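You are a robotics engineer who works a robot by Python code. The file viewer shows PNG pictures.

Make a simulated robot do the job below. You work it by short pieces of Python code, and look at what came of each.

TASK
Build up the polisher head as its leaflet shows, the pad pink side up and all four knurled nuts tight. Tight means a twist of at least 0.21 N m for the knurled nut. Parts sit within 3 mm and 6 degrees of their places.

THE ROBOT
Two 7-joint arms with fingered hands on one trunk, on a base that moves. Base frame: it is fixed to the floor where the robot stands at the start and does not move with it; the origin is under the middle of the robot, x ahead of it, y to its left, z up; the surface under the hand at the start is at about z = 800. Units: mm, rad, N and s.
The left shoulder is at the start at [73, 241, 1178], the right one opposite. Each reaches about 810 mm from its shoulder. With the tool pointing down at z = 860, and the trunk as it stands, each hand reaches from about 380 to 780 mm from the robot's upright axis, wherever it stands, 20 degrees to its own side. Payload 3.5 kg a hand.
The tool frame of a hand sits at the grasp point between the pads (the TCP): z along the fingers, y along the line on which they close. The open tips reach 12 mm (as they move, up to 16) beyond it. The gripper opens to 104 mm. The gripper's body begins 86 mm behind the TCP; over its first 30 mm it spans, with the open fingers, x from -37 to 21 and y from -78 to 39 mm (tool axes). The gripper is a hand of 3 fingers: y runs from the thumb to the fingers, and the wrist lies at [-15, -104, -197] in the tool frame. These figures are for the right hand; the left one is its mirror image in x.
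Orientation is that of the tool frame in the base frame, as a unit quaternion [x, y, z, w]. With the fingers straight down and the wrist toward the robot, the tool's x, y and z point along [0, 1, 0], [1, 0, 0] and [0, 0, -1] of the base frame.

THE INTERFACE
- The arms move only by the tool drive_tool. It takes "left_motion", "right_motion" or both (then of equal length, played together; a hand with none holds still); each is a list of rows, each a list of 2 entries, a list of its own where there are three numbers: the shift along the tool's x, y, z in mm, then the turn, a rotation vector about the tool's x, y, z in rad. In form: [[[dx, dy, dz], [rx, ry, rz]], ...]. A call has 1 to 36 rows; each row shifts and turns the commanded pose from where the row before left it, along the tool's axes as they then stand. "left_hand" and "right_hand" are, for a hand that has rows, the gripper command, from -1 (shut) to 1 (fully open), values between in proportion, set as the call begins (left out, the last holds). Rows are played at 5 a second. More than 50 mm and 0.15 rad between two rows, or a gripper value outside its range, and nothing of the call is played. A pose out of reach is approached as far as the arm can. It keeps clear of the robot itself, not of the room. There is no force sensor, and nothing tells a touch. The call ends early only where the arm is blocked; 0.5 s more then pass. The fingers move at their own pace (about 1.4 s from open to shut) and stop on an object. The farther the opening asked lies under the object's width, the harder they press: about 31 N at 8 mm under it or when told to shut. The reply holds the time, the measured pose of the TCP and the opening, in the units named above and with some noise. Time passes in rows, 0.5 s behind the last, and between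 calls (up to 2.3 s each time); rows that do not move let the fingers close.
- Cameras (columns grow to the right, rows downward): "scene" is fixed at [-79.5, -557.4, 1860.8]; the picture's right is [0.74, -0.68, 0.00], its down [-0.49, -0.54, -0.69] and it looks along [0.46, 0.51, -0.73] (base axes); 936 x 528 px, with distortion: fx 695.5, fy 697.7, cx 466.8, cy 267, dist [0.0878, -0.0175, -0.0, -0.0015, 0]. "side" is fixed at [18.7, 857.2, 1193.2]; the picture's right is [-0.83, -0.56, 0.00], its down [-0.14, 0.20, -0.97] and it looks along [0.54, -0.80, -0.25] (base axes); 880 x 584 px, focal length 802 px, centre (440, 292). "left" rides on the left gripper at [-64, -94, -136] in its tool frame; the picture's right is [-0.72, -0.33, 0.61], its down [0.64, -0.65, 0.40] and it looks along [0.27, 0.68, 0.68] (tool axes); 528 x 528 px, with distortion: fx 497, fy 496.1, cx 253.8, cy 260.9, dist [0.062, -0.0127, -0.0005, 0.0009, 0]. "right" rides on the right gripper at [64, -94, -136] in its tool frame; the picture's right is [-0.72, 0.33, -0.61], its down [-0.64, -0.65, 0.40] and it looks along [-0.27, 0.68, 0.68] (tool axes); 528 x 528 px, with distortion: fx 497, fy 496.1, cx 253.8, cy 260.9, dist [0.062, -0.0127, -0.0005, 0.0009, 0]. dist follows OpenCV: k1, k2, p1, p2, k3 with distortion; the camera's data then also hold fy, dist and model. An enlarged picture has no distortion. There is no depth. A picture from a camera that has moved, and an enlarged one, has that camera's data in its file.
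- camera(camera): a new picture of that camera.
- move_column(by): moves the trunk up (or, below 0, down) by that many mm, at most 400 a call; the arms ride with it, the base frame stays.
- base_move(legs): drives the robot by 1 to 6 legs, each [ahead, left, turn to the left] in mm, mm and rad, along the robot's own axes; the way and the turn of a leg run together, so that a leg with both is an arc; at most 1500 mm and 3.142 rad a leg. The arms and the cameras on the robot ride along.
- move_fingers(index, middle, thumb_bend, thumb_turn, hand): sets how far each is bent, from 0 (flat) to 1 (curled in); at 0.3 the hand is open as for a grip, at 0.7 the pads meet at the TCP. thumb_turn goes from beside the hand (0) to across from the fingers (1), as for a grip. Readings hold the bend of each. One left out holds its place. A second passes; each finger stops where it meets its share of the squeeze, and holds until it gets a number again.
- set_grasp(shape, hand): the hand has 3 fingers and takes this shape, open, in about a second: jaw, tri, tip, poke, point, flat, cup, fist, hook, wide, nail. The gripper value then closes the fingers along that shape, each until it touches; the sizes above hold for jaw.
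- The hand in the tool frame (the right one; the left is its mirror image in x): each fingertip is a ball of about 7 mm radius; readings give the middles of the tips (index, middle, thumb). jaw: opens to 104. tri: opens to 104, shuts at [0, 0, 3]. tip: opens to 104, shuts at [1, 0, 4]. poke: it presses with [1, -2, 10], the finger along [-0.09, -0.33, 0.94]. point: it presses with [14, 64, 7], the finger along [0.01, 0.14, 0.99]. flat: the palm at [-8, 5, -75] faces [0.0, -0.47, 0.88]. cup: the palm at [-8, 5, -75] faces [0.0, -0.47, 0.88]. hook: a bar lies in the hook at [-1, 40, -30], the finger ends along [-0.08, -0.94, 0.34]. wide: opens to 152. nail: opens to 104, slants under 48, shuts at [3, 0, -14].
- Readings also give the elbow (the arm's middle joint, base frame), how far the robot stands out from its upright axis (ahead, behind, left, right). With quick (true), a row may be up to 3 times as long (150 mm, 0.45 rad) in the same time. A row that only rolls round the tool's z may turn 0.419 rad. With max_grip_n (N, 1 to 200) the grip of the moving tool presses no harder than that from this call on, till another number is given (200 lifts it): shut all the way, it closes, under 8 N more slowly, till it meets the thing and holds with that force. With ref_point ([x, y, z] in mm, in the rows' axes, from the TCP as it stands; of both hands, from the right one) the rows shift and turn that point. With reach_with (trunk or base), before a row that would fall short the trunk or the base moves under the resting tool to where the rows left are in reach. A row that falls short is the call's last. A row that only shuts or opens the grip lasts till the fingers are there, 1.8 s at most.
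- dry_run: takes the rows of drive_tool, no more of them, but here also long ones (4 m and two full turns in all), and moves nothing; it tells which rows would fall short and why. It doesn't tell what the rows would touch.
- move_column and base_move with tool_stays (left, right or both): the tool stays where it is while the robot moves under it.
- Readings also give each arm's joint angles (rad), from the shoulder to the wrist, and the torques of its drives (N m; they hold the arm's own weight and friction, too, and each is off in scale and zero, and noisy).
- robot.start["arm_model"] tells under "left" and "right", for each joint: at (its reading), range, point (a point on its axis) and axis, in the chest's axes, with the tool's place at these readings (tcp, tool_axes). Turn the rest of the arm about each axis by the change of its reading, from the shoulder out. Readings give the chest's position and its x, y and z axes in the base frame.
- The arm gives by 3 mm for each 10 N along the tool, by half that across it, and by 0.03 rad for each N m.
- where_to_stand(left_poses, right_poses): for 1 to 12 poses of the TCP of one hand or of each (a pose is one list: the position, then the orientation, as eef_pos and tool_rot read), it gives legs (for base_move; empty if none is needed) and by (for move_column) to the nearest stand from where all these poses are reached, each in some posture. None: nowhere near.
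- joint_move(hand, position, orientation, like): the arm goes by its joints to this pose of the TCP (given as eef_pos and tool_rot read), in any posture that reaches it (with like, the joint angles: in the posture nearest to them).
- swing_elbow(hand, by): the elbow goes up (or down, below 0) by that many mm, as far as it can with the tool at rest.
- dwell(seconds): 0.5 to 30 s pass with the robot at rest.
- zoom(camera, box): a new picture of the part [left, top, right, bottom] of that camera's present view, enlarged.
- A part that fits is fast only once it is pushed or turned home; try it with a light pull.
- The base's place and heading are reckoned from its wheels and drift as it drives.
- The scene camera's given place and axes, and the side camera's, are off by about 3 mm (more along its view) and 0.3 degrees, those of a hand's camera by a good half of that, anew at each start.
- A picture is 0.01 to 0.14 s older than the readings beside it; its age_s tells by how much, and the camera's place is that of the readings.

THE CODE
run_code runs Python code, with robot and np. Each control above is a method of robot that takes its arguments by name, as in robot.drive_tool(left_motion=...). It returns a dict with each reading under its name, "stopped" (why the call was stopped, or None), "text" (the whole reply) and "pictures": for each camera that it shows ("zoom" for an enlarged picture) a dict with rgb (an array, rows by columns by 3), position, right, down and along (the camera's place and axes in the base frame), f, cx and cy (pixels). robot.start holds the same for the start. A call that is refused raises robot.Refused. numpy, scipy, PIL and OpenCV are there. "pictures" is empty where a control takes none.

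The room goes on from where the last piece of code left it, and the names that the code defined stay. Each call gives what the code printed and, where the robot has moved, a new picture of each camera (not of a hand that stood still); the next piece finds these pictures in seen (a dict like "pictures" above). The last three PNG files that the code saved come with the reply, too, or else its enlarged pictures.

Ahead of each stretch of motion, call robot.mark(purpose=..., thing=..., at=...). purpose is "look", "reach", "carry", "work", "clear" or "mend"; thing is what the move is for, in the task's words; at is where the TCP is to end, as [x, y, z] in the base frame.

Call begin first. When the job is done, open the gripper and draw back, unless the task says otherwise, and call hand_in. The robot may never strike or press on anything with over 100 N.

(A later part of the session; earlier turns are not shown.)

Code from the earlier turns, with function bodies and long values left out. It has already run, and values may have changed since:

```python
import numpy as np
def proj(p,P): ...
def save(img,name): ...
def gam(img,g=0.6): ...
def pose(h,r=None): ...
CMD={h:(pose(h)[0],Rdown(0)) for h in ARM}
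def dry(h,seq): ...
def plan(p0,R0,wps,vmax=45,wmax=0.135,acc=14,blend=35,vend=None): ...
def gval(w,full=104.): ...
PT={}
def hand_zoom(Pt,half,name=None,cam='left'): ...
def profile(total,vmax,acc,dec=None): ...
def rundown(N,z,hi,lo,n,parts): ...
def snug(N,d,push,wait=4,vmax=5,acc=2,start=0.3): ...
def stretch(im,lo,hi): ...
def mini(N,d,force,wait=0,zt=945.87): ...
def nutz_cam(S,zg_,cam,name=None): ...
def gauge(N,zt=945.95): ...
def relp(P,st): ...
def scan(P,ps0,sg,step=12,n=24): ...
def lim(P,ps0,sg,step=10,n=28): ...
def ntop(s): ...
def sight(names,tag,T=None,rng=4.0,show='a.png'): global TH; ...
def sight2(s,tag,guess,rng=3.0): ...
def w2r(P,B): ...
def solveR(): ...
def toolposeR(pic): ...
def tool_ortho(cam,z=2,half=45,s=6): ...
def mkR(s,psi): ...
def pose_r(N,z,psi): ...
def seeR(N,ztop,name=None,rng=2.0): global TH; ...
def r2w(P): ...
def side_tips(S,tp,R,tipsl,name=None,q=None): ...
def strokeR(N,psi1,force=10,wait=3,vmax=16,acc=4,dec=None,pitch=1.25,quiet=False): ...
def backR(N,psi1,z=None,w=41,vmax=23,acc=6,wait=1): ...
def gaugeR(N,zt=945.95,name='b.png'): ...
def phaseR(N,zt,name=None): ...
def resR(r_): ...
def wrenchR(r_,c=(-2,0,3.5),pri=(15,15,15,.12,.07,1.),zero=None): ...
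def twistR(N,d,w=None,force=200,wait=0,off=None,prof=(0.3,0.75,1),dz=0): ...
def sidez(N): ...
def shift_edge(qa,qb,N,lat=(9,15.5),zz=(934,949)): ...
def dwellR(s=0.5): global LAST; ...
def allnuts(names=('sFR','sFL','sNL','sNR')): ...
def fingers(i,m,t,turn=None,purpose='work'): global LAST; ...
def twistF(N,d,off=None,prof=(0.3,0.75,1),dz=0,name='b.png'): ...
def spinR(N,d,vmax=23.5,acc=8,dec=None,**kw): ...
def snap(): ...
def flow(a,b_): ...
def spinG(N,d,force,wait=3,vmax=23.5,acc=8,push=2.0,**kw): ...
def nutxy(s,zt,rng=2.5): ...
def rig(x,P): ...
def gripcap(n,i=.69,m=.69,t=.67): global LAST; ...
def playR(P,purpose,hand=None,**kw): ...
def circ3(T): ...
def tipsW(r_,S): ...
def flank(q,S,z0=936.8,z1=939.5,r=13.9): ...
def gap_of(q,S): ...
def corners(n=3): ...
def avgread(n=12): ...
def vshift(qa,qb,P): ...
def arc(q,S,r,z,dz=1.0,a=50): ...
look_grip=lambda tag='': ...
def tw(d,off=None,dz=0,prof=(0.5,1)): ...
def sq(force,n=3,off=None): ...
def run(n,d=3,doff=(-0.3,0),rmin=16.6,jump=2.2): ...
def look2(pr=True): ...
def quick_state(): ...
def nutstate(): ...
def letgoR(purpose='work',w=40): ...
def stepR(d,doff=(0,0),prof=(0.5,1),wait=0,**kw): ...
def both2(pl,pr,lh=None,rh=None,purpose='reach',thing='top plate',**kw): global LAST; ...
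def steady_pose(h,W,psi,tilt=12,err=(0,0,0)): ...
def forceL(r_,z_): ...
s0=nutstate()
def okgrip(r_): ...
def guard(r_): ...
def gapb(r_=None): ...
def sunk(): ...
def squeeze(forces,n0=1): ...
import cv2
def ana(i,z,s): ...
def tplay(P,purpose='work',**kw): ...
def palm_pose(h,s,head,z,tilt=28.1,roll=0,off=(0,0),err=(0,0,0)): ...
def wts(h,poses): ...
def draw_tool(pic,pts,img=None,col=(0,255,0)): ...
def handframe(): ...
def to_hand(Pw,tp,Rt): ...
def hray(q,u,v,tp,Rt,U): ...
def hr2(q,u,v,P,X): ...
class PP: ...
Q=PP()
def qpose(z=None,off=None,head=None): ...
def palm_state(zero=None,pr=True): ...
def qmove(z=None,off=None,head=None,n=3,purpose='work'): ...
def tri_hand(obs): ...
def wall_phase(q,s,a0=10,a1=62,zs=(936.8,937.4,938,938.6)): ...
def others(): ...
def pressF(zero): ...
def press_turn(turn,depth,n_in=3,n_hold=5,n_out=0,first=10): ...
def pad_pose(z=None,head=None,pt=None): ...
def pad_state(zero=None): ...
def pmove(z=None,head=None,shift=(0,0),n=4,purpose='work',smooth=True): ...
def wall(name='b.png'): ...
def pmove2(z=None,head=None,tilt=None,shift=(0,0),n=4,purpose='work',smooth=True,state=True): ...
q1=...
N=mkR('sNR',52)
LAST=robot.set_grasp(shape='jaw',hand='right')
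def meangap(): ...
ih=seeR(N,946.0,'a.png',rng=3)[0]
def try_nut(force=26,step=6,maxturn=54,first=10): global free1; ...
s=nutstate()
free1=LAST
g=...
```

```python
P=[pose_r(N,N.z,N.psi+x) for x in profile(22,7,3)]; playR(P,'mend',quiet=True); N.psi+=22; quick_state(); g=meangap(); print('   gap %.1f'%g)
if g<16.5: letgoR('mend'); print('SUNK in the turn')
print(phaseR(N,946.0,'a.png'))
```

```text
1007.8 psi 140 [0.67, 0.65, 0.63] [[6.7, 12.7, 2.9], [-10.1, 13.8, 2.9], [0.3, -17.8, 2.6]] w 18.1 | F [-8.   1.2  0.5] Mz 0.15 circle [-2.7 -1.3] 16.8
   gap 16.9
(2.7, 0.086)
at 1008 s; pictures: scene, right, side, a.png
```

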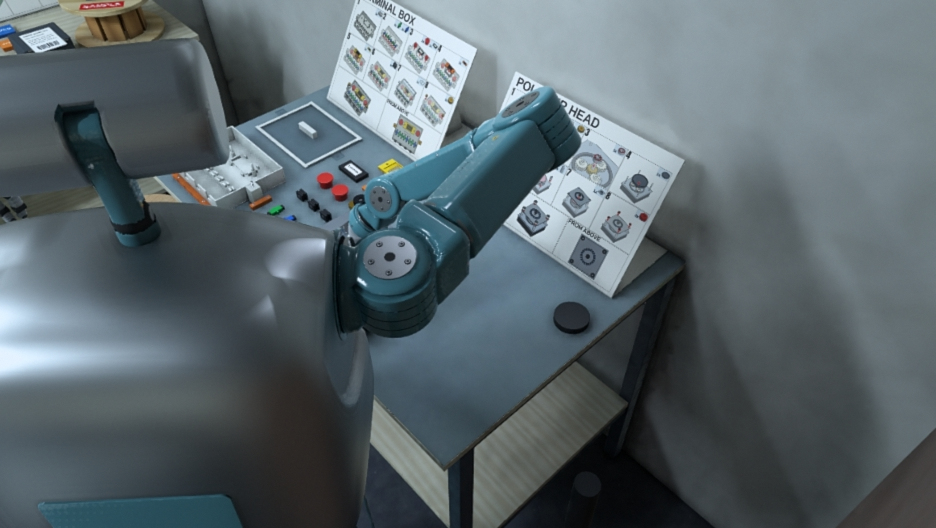

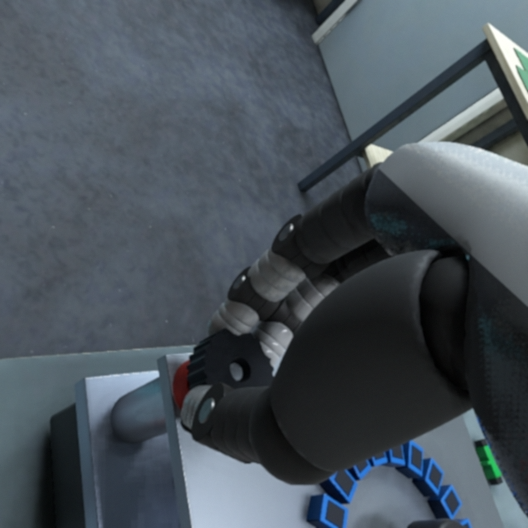

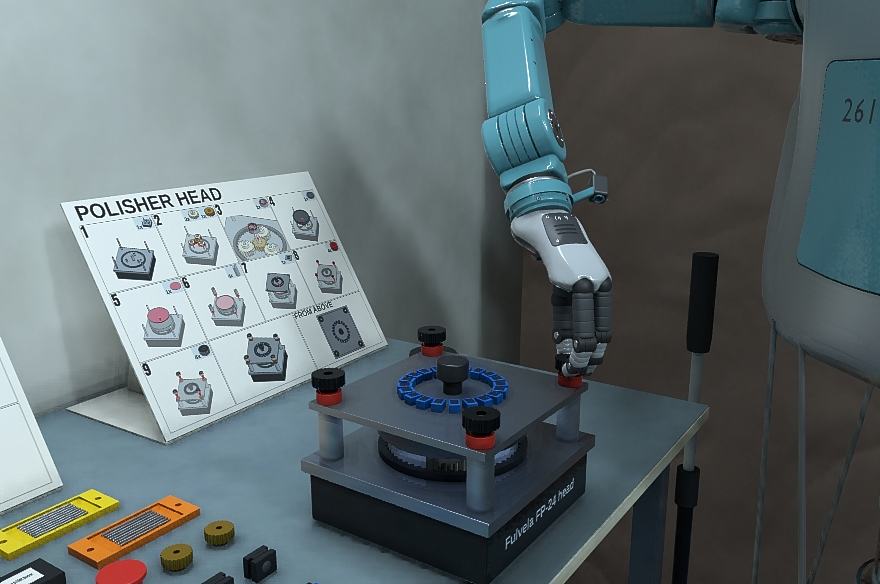

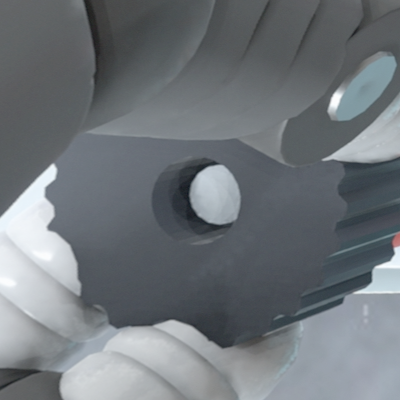

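```python
e0=N.err[52.].copy(); e1=np.array([0.5,-2.6,-4.3]); o0=N.off.copy(); o1=np.array([-1.7,-0.6]); A=profile(55,11,4); P=[]
for k,x in enumerate(A):
    t=min(1,(k+1)/3); N.err={52.:e0+(e1-e0)*t}; N.off=o0+(o1-o0)*t; P.append(pose_r(N,N.z+0.3,N.psi+x))
playR(P,'mend',quiet=True); N.psi+=55; N.z+=0.3; quick_state(); g=meangap(); print('   gap %.1f'%g)
s=nutstate(); save(gam(s[2]['rgb'],.6),'b.png'); print(seeR(N,946.4,'a.png',rng=3))
```

```text
1012.0 psi 195 [0.66, 0.65, 0.62] [[5.8, 14.3, 3.0], [-11.2, 14.2, 3.4], [-0.4, -16.3, 2.7]] w 19.9 | F [-5.  -2.9 -2.8] Mz 0.00 circle [-2.6  0.1] 16.5
   gap 17.9
      nut gap 0.294 phase 13.4 (0.09)
nut seen at [-1.31 -0.85] res 0.03 in hand [-2.65  0.74 -2.9 ] tcp err [ 0.71 -4.02 -3.42]
(array([-2.65,  0.74, -2.9 ]), array([ 0.71, -4.02, -3.42]), array([-1.31, -0.85,  0.  ]))
at 1013 s; pictures: scene, right, side, b.png, a.png
```

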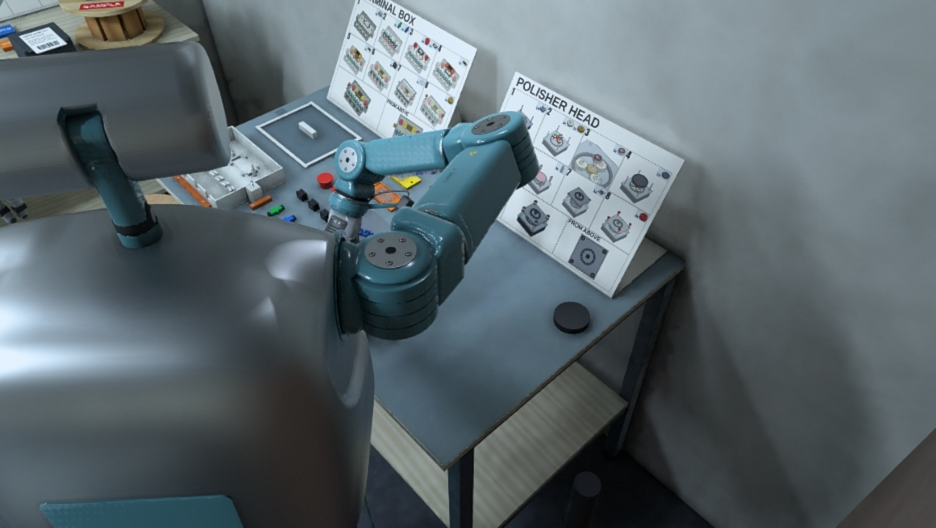

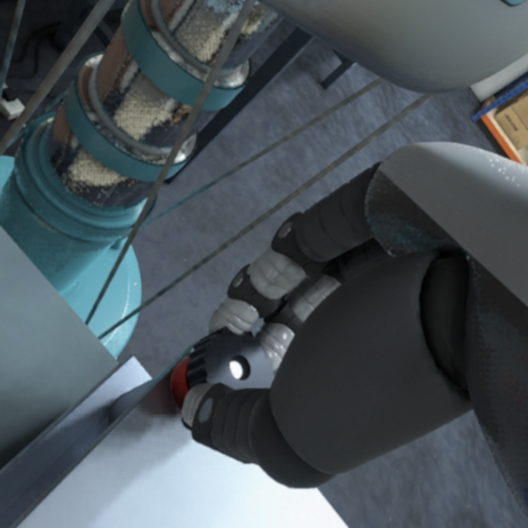

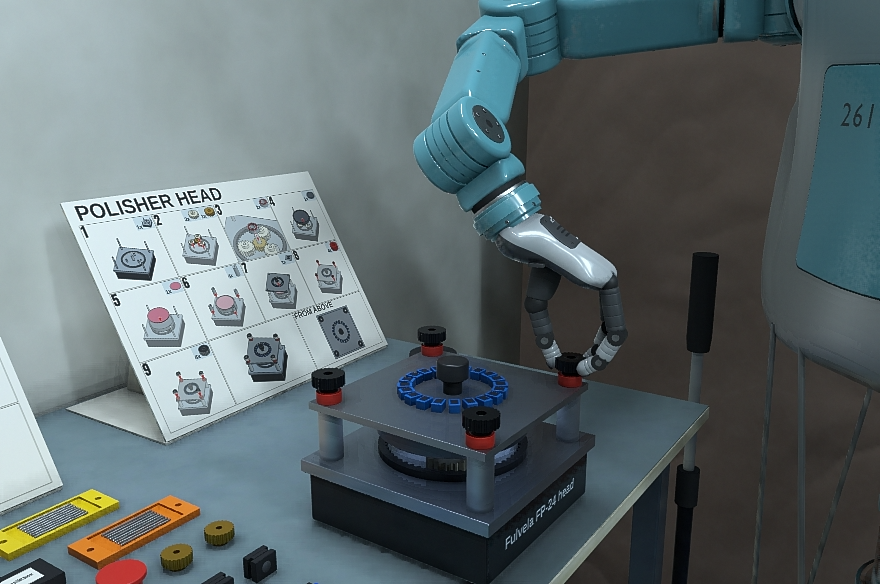

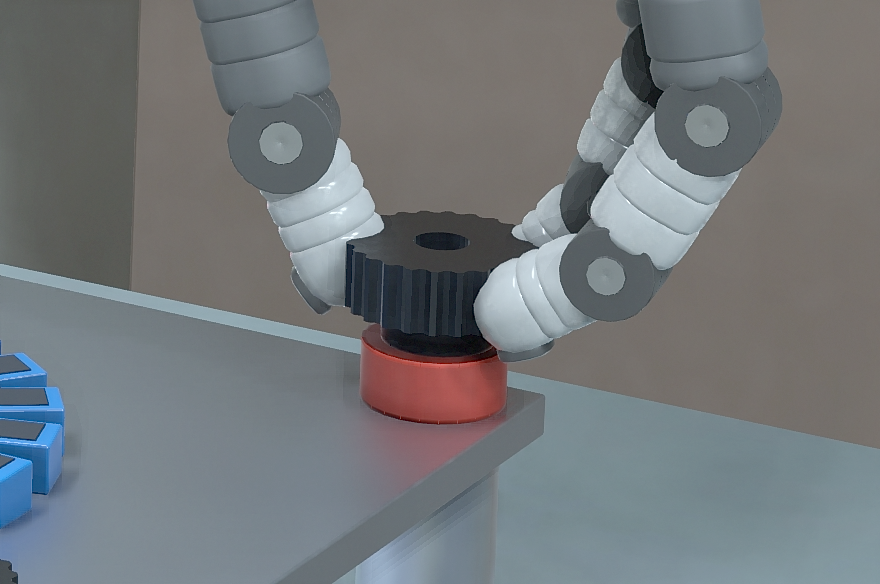

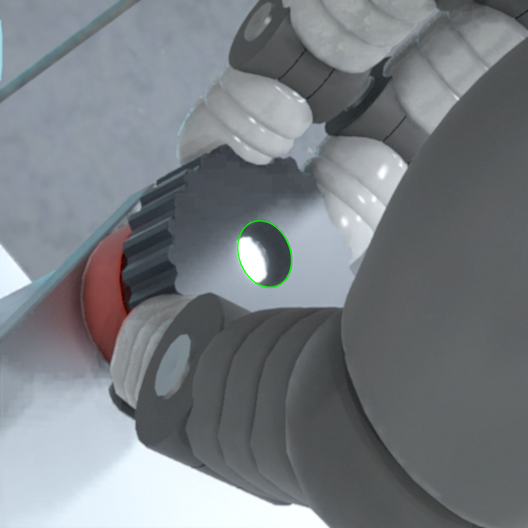

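```python
N.off=np.array([-2.8,-1.2])
playR([pose_r(N,N.z,N.psi)]*2,'work',hand=-1,max_grip_n=22,quiet=True); quick_state(); g=meangap(); print('   gap %.1f'%g)
s=nutstate(); save(gam(s[2]['rgb'],.6),'b.png'); s2=nutstate()
d=cv2.GaussianBlur(np.abs(s[2]['rgb'].astype(float)-s2[2]['rgb'].astype(float)).mean(2),(0,0),1.5); print('diff max',d.max()); save(np.clip(d*8,0,255).astype(np.uint8),'c.png')
if g<12: letgoR()
Q.s='sNR'; others()
```

```text
1016.1 psi 195 [0.68, 0.65, 0.63] [[7.0, 11.7, 2.2], [-10.3, 14.0, 3.5], [0.3, -16.3, 3.2]] w 16.4 | F [-3.4 -2.3 -1. ] Mz 0.07 circle [-3.4 -0.6] 16.1
   gap 15.4
      nut gap 0.317 phase 1.9 (0.09)
      nut gap 0.315 phase 2.0 (0.09)
diff max 26.04920473191867
      {'sFR': (-0.115, 0.5), 'sFL': (-0.178, 0.7)}
at 1019 s; pictures: scene, right, side, b.png, c.png
```

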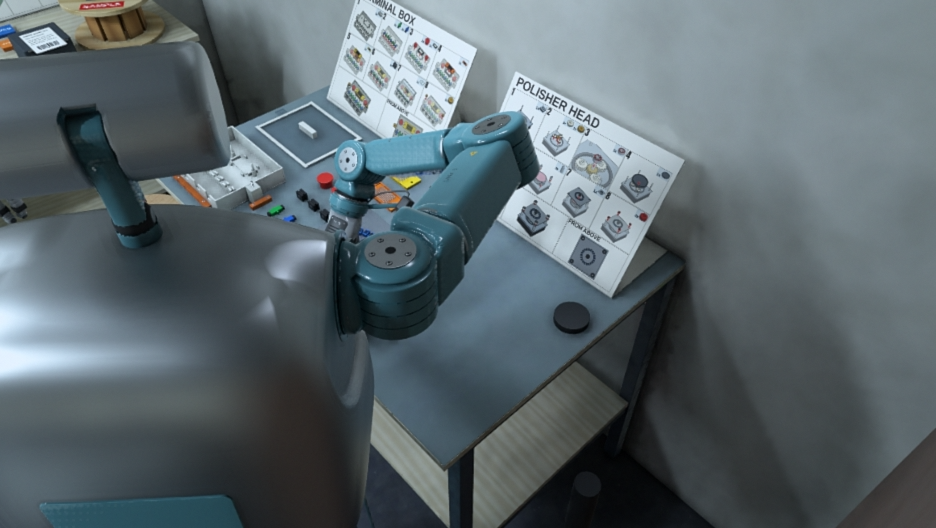

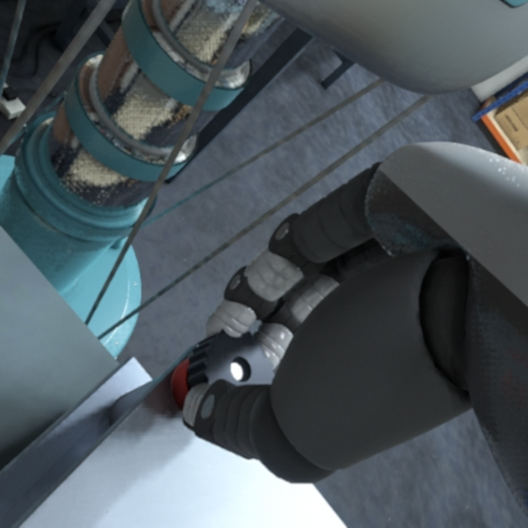

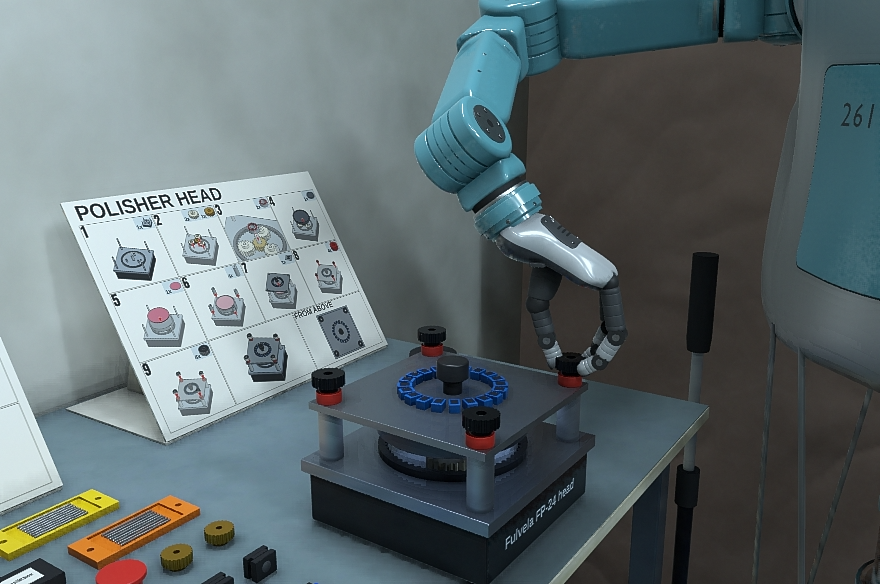

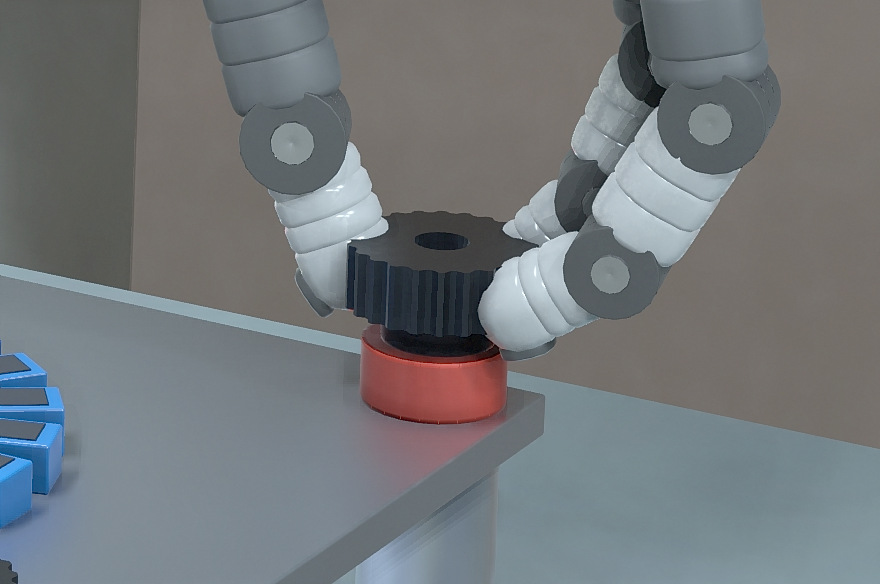

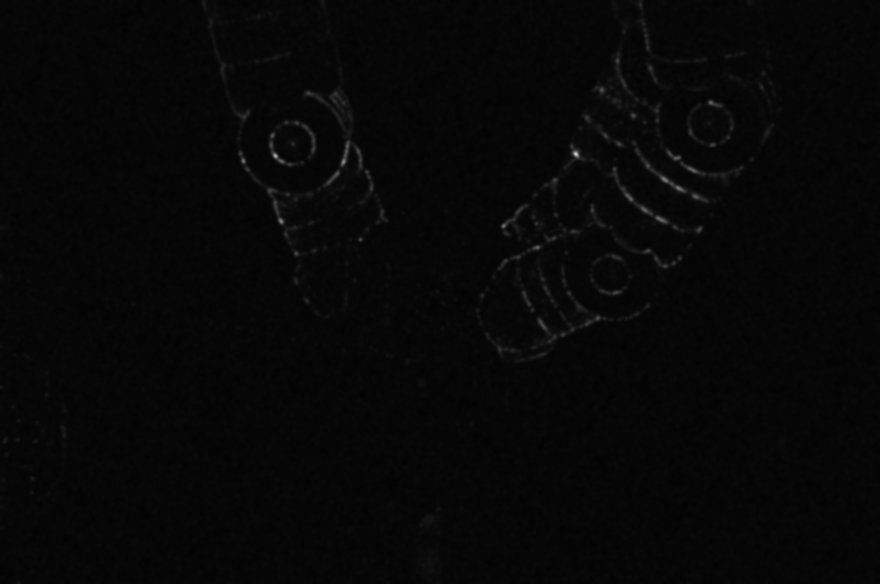

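```python
playR([CMD['right']],'work',hand=-1,max_grip_n=5,quiet=True); quick_state(); print('   gap %.1f'%meangap())
s=nutstate(); save(gam(s[2]['rgb'],.6),'b.png')
```

```text
1021.5 psi 195 [0.66, 0.66, 0.64] [[6.5, 11.9, 3.0], [-10.9, 13.1, 3.4], [1.4, -17.1, 2.7]] w 15.9 | F [-2.5 -2.9 -0. ] Mz 0.02 circle [-3.2 -1.4] 16.4
   gap 15.2
      nut gap 0.298 phase 14.4 (0.09)
at 1022 s; pictures: scene, side, b.png
```

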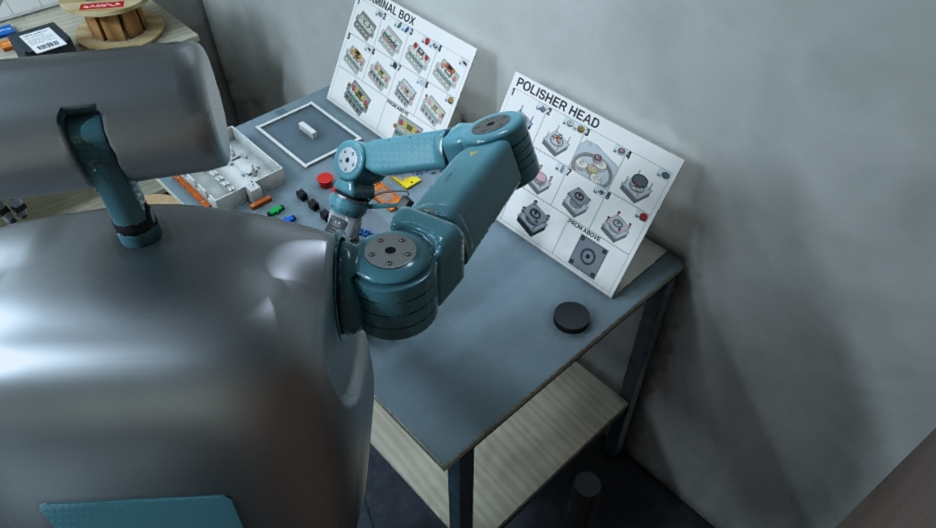

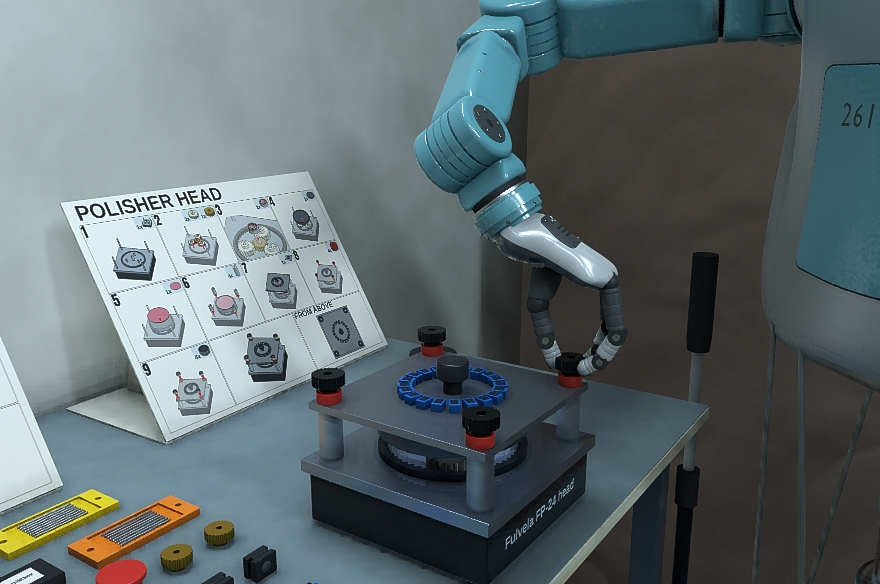

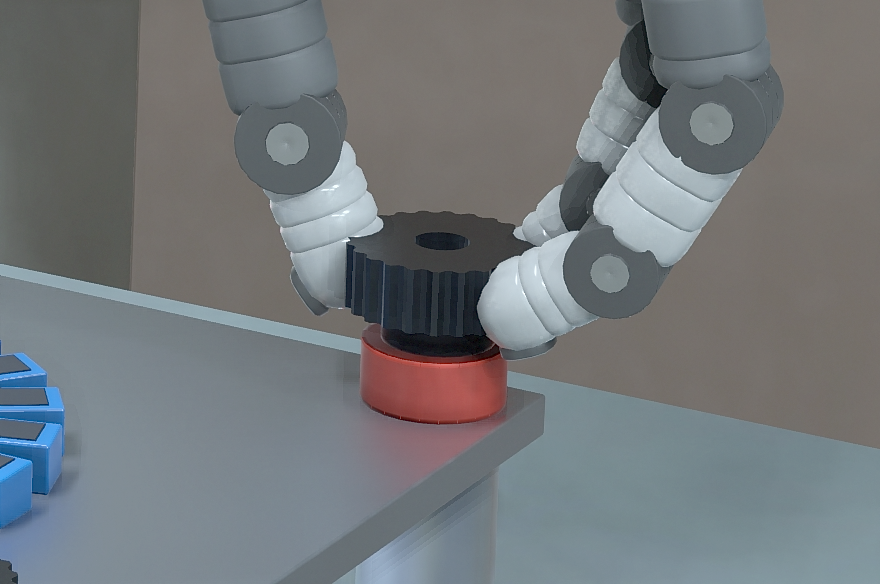

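```python
import inspect
print(LAST['text'])
a=hand_zoom(np.r_[N.S[:2],940],40,None,'side'); save(gam(a['rgb'],.7),'a.png')
a=hand_zoom(np.r_[N.S[:2],940],45,None,'scene'); save(gam(a['rgb'],.7),'b.png')
a=robot.camera(camera='right')['pictures']['right']; save(gam(a['rgb'],.7),'c.png')
```

```text
clock: 1021.5
left_eef_pos: [-60.9, 570.1, 1109.0]
left_tool_rot: [0.986, 0.168, 0.001, -0.003]
left_gripper_width: 97.3
left_shape: jaw
left_bend: [0.3, 0.3, 0.34, 0.97]
left_fingertips: [[-5.9, 57.9, 3.6], [10.6, 59.1, 4.1], [-1.0, -58.9, 2.1]]
left_joint angles: [2.007, 1.183, -2.028, 1.363, 2.323, -1.724, -1.93]
left_joint torques: [10.03, -3.32, 3.13, -0.81, 0.75, -0.12, 0.09]
left_elbow: [-269.9, 468.4, 1326.3]
right_eef_pos: [314.3, 195.8, 944.7]
right_tool_rot: [0.792, -0.61, -0.004, -0.002]
right_gripper_width: 15.9
right_shape: jaw
right_bend: [0.66, 0.66, 0.64, 1.0]
right_fingertips: [[6.5, 11.9, 3.0], [-10.9, 13.1, 3.4], [1.4, -17.1, 2.7]]
right_joint angles: [1.576, 0.55, -1.972, 1.649, 2.19, -1.131, -1.723]
right_joint torques: [10.73, 0.38, 7.96, 0.75, 0.09, 0.56, -0.1]
right_elbow: [489.5, -4.6, 1259.9]
right joints allow a turn about the tool's z of: [0.873, -2.094]
trunk travel left (down, up): [-386.0, 368.0]
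robot x, y, heading: [-1.4, 4.4, 0.86]
stands out: [509.0, 240.0, 577.0, 449.0]
chest position: [15.7, 18.7, 1289.2]
chest axes: [[0.6499, 0.7568, -0.07], [-0.7586, 0.6515, 0.0001], [0.0457, 0.053, 0.9975]]
at 1025 s; pictures: a.png, b.png, c.png
```

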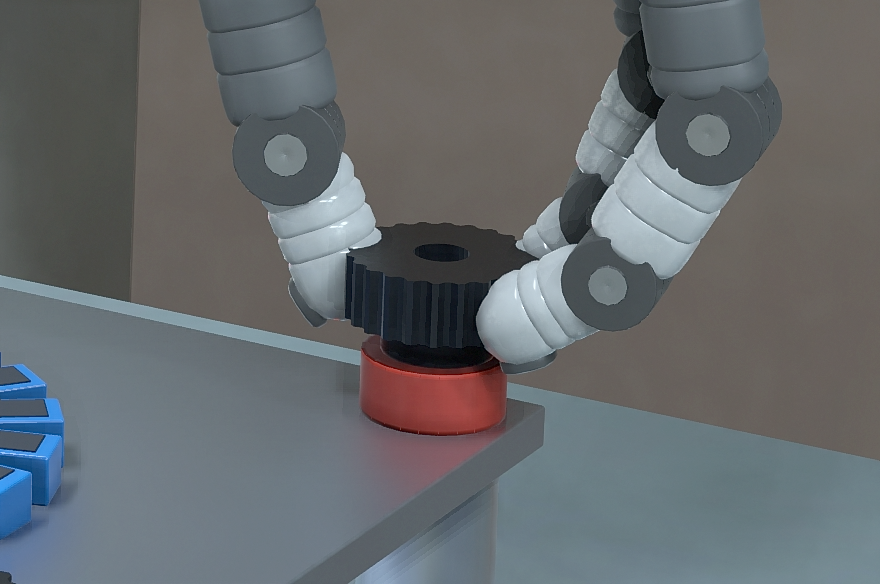

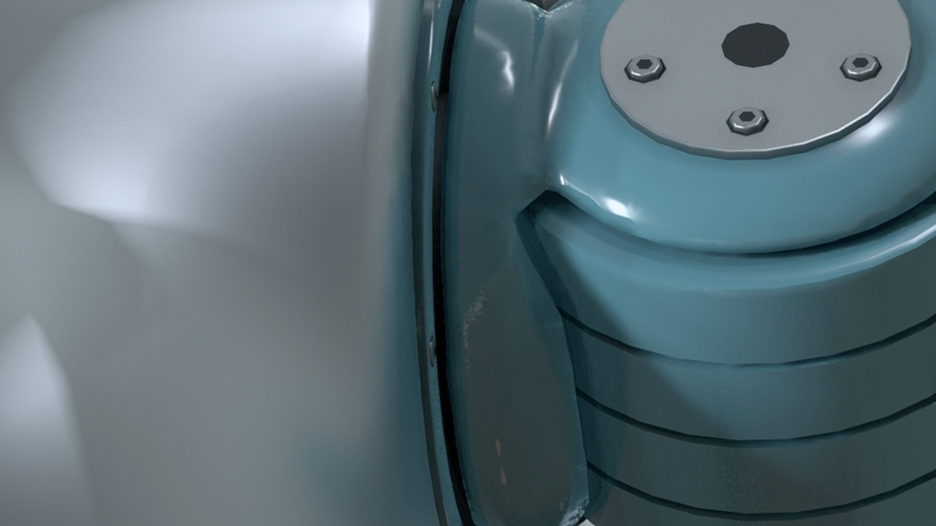

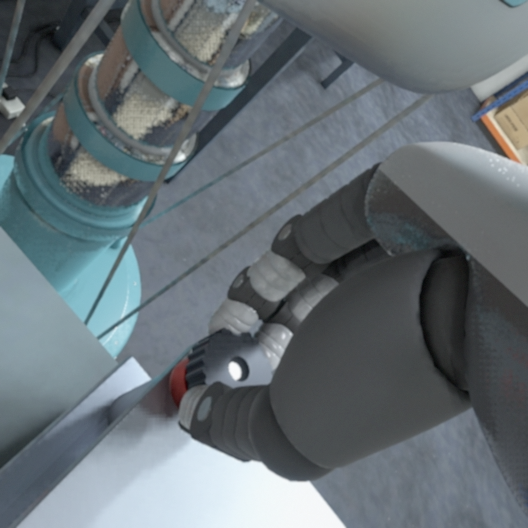

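```python
psi1=12
P=[pose_r(N,N.z,N.psi)]*2+[pose_r(N,N.z+1.25*x/360,N.psi+x) for x in profile(psi1-N.psi,12,4,3)]
print(len(P)); print(dry('right',P)['text'])
print([ (e['clock'],e.get('right_gripper_width')) for e in [free1]])
```

```text
20
every row is in reach
right fingertips at the last pose, as now bent (base frame): [[328.0, 211.0, 941.0], [331.0, 195.0, 940.0], [299.0, 199.0, 941.0]]
[(994.7, 41.0)]
at 1027 s; pictures: scene, side
```

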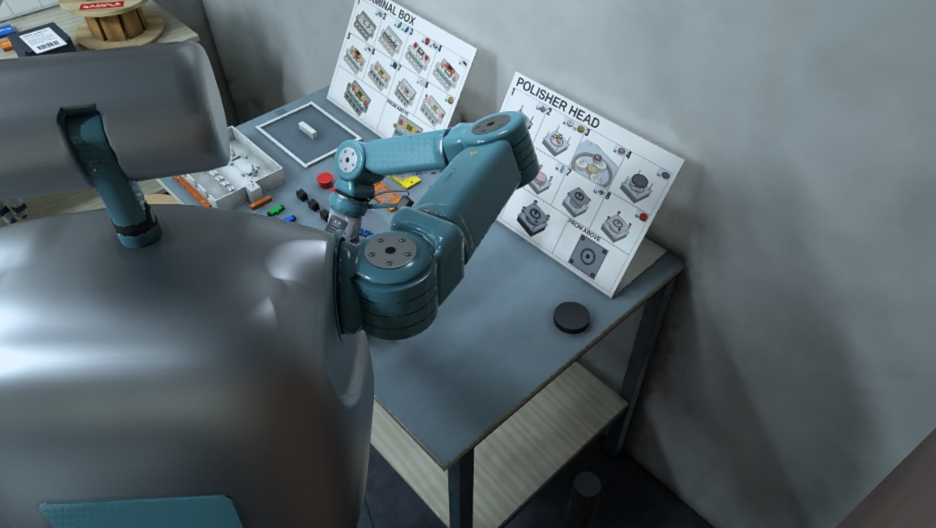

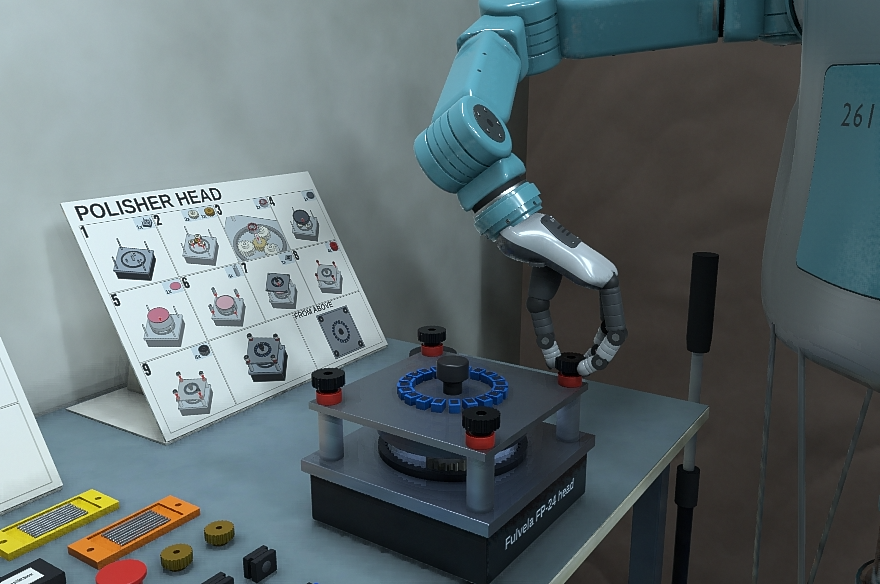

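```python
playR(P,'work',hand=-1,max_grip_n=30,quiet=True); N.z+=1.25*(psi1-N.psi)/360; N.turned+=N.psi-psi1; N.psi=psi1
w,c_,r_=quick_state(); R1=LAST
print(LAST['right_joint torques'], 'gap',meangap())
q0=robot.zoom(camera='side',box=[500,316,640,409])['pictures']['zoom']
if abs(w[5])<0.12:
    letgoR(); print('let go')
g,ph,q=nutstate(); save(gam(q['rgb'],.7),'a.png'); save(gam(q0['rgb'],.7),'b.png')
```

```text
1034.2 psi 12 [0.71, 0.7, 0.75] [[9.1, 6.5, 2.0], [-10.9, 7.8, 3.3], [6.7, 7.3, -6.3]] w 9.3 | F [-10.5 -12.3  -0.6] Mz 0.20 circle [ -3.1 -26. ] 34.7
[4.6, -0.53, 2.66, 7.92, 2.99, -0.03, -0.34] gap -3.6366666666666645
      nut gap -0.182 phase 3.1 (0.08)
at 1035 s; pictures: scene, right, side, a.png, b.png
```

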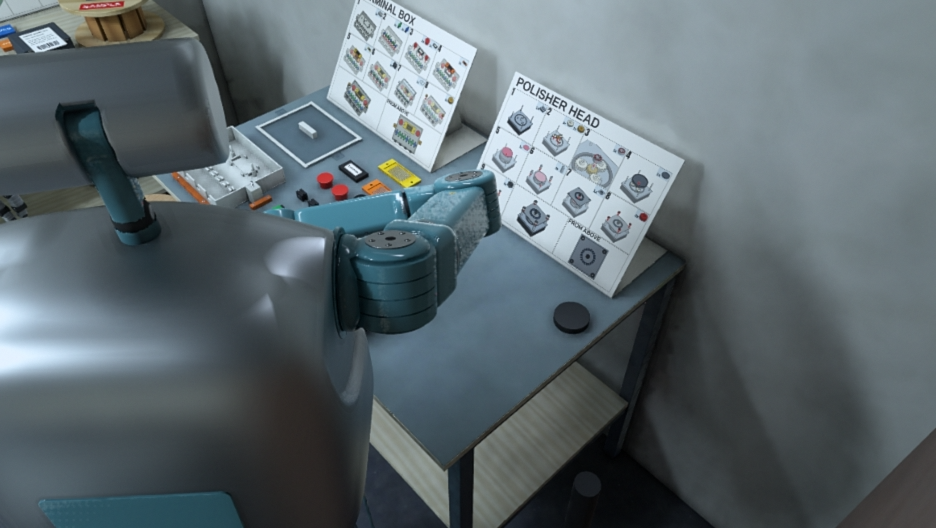

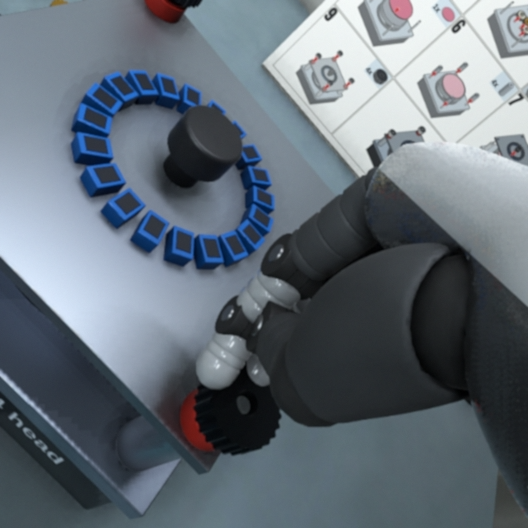

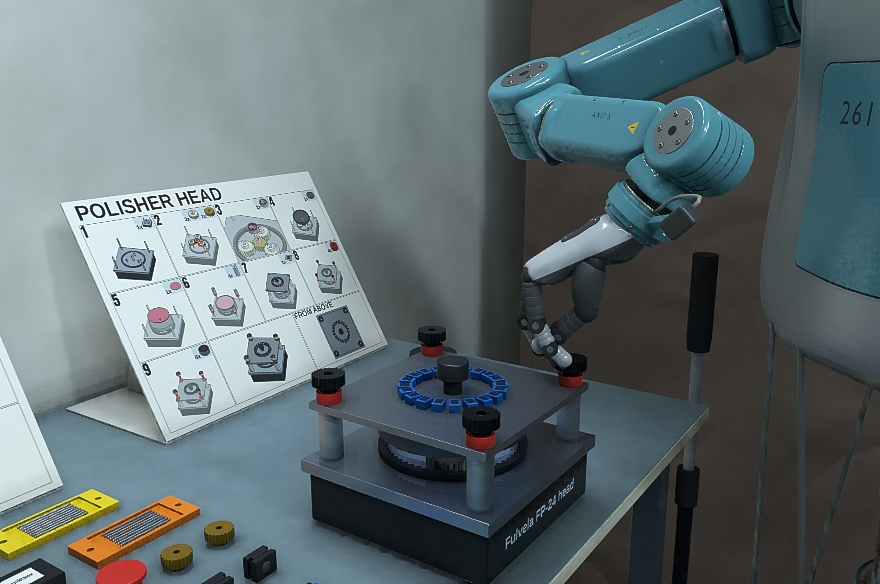

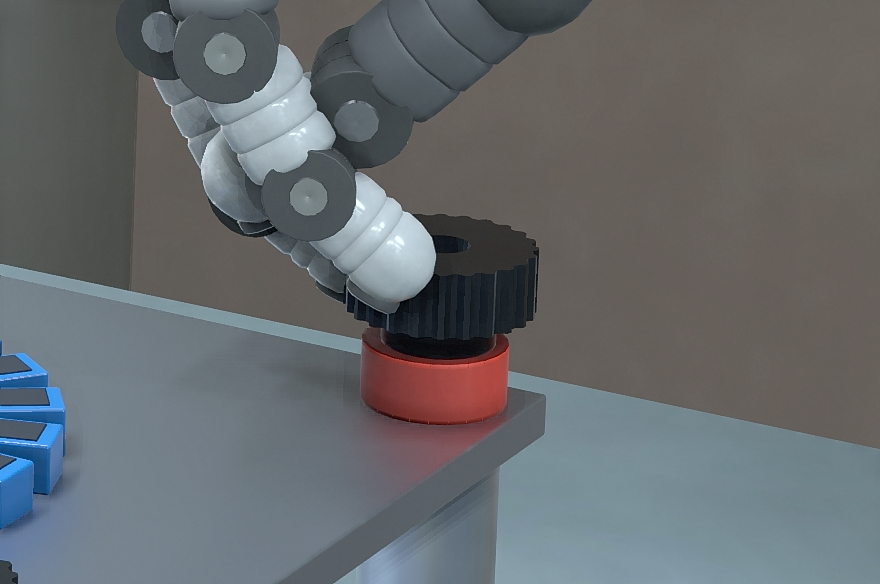

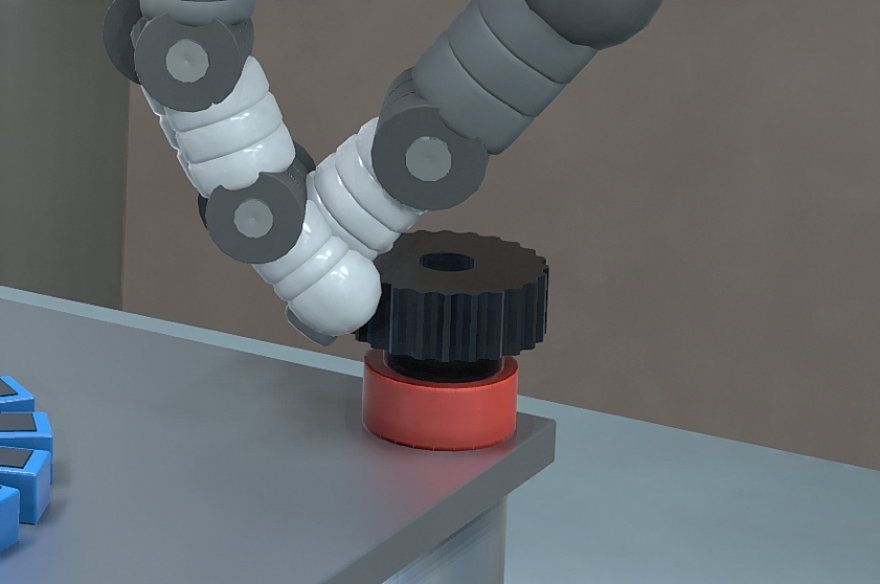

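```python
p0,R0=CMD['right']; ey=R0[:,1]
P=[(p0+ey*3+[0,0,5],R0),(p0+ey*4+[0,0,14],R0),(p0+ey*2+[0,0,22],R0)]
playR(P,'mend',quiet=True); print(LAST['right_fingertips'],LAST['right_bend'],pose('right')[0]-CMD['right'][0])
P=[(p0+[0,0,26],R0)]
playR(P,'mend',hand=gval(41),max_grip_n=200,quiet=True); print(LAST['right_fingertips'],LAST['right_bend'],pose('right')[0]-CMD['right'][0])
g,ph,q=nutstate(); save(gam(q['rgb'],.7),'a.png'); a=allnuts()
```

```text
[[4.9, -10.7, -4.4], [-8.1, 1.8, 1.3], [1.4, 20.0, -10.2]] [0.76, 0.72, 0.86, 1.0] [ 0.71 -1.05 -2.06]
[[6.2, 7.7, 1.5], [-11.2, 20.3, 4.2], [-3.6, -0.3, -3.2]] [0.71, 0.6, 0.76, 1.0] [ 0.96 -1.44 -1.76]
      nut gap -0.081 phase 6.7 (0.15)
1038.8 {'sFR': (np.float64(-0.119), (0.7, 0.18)), 'sFL': (np.float64(-0.166), (1.2, 0.179)), 'sNL': (np.float64(-0.052), (13.8, 0.19)), 'sNR': (np.float64(-0.083), (6.6, 0.166))}
at 1043 s; pictures: scene, right, side, a.png
```

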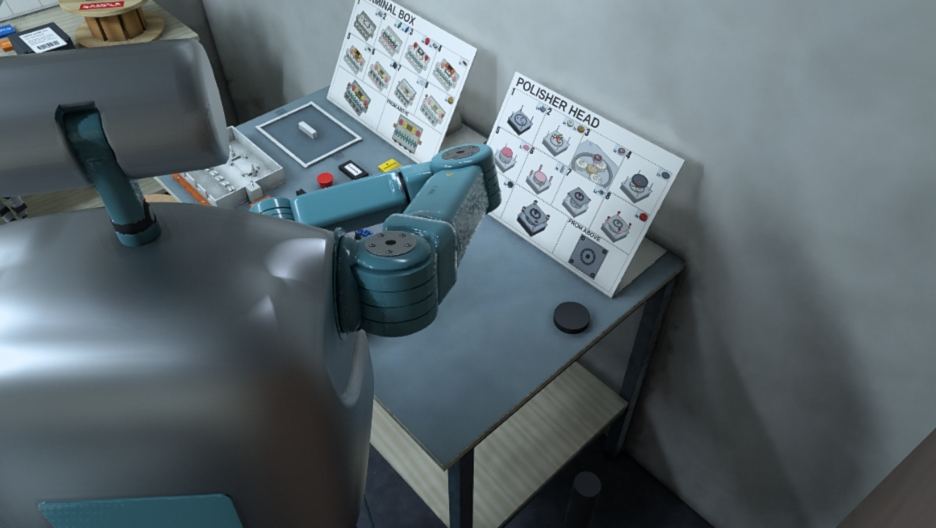

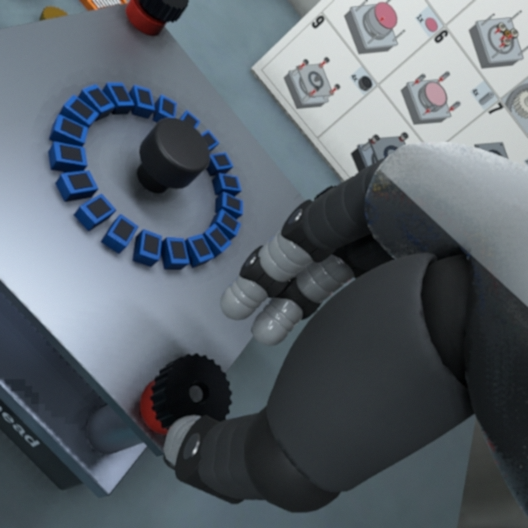

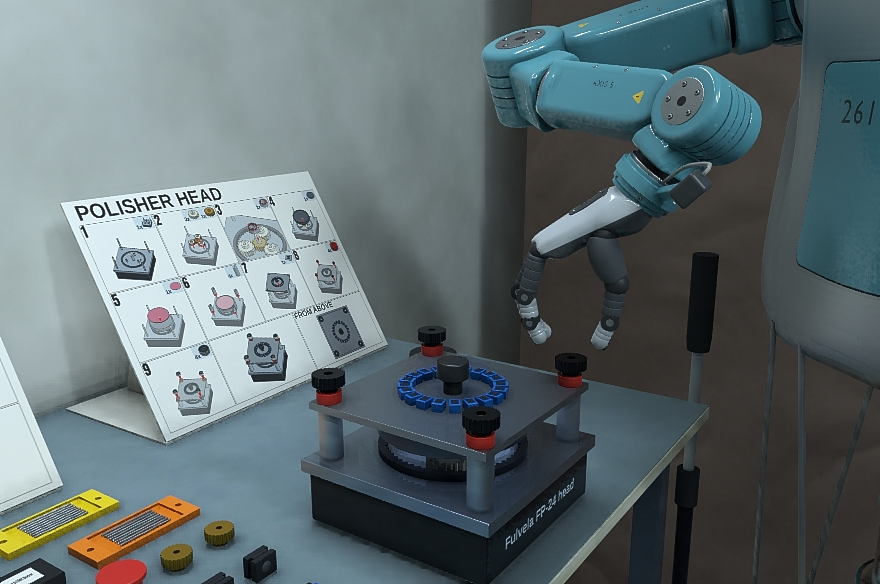

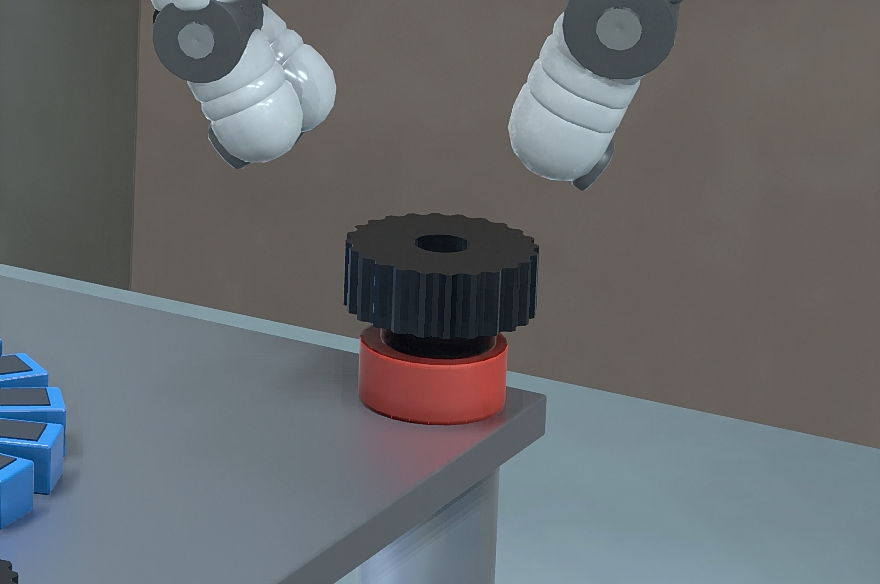

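```python
import os,time,glob
fs=sorted(glob.glob('*.png'),key=os.path.getmtime)
print(len(fs)); print([(f,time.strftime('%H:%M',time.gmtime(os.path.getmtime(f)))) for f in fs[-40:]])
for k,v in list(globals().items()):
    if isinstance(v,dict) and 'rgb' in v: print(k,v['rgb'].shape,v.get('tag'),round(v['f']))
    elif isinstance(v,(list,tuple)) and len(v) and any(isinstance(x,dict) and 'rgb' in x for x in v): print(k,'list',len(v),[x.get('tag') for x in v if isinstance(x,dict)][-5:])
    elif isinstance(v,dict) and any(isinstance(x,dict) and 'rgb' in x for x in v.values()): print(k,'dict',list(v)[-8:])
```

```text
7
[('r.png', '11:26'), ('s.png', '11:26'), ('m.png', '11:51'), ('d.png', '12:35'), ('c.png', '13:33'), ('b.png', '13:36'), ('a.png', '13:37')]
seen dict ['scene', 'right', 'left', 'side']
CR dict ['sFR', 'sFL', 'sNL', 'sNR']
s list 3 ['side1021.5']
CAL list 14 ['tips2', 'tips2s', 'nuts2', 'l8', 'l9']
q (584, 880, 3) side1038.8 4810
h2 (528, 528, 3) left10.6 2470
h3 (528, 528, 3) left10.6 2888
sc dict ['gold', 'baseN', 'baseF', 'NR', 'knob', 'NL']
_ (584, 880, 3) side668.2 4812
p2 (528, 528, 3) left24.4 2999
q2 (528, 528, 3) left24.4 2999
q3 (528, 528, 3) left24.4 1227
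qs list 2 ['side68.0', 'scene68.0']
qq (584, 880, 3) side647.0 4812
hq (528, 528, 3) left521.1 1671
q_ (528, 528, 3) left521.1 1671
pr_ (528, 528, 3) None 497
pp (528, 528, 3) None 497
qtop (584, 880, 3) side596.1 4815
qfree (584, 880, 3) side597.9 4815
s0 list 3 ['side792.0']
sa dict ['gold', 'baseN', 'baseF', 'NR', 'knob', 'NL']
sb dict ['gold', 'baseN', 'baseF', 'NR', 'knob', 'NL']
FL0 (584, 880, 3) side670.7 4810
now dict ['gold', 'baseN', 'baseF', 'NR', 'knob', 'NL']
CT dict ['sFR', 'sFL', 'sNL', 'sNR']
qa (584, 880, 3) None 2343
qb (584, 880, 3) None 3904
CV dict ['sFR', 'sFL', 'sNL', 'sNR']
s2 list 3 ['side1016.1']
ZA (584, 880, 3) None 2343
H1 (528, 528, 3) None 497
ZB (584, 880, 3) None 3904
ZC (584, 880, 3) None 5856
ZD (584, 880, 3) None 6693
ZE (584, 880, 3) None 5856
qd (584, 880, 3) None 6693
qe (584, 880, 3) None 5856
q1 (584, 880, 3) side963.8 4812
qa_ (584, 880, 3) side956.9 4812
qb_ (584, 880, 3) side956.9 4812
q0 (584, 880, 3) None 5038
at 1043 s; pictures: none, as the robot has not moved
```

```python
print([type(x) for x in s],[type(x) for x in s2],[type(x) for x in s0]); print(s[:2],s2[:2],s0[:2])
from PIL import Image
def crop(qq,c,h=130):
    u,v=proj(qq,c); u=int(round(u)); v=int(round(v)); return cv2.resize(gam(qq['rgb'],.45)[v-90:v+110,u-h:u+h],None,fx=3,fy=3,interpolation=cv2.INTER_CUBIC)
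c=np.r_[PT['sNR'][:2],943]
save(np.vstack([np.hstack([crop(s[2],c),crop(s2[2],c)]),np.hstack([crop(q,c),crop(q1,c)])]),'a.png')
```

```text
[<class 'numpy.float64'>, <class 'float'>, <class 'dict'>] [<class 'numpy.float64'>, <class 'float'>, <class 'dict'>] [<class 'numpy.float64'>, <class 'float'>, <class 'dict'>]
(np.float64(0.29799393011307984), 14.4404335768044) (np.float64(0.31523172096865437), 1.983042699092933) (np.float64(-0.07622609675036074), 14.685358615006232)
at 1043 s; pictures: a.png
```

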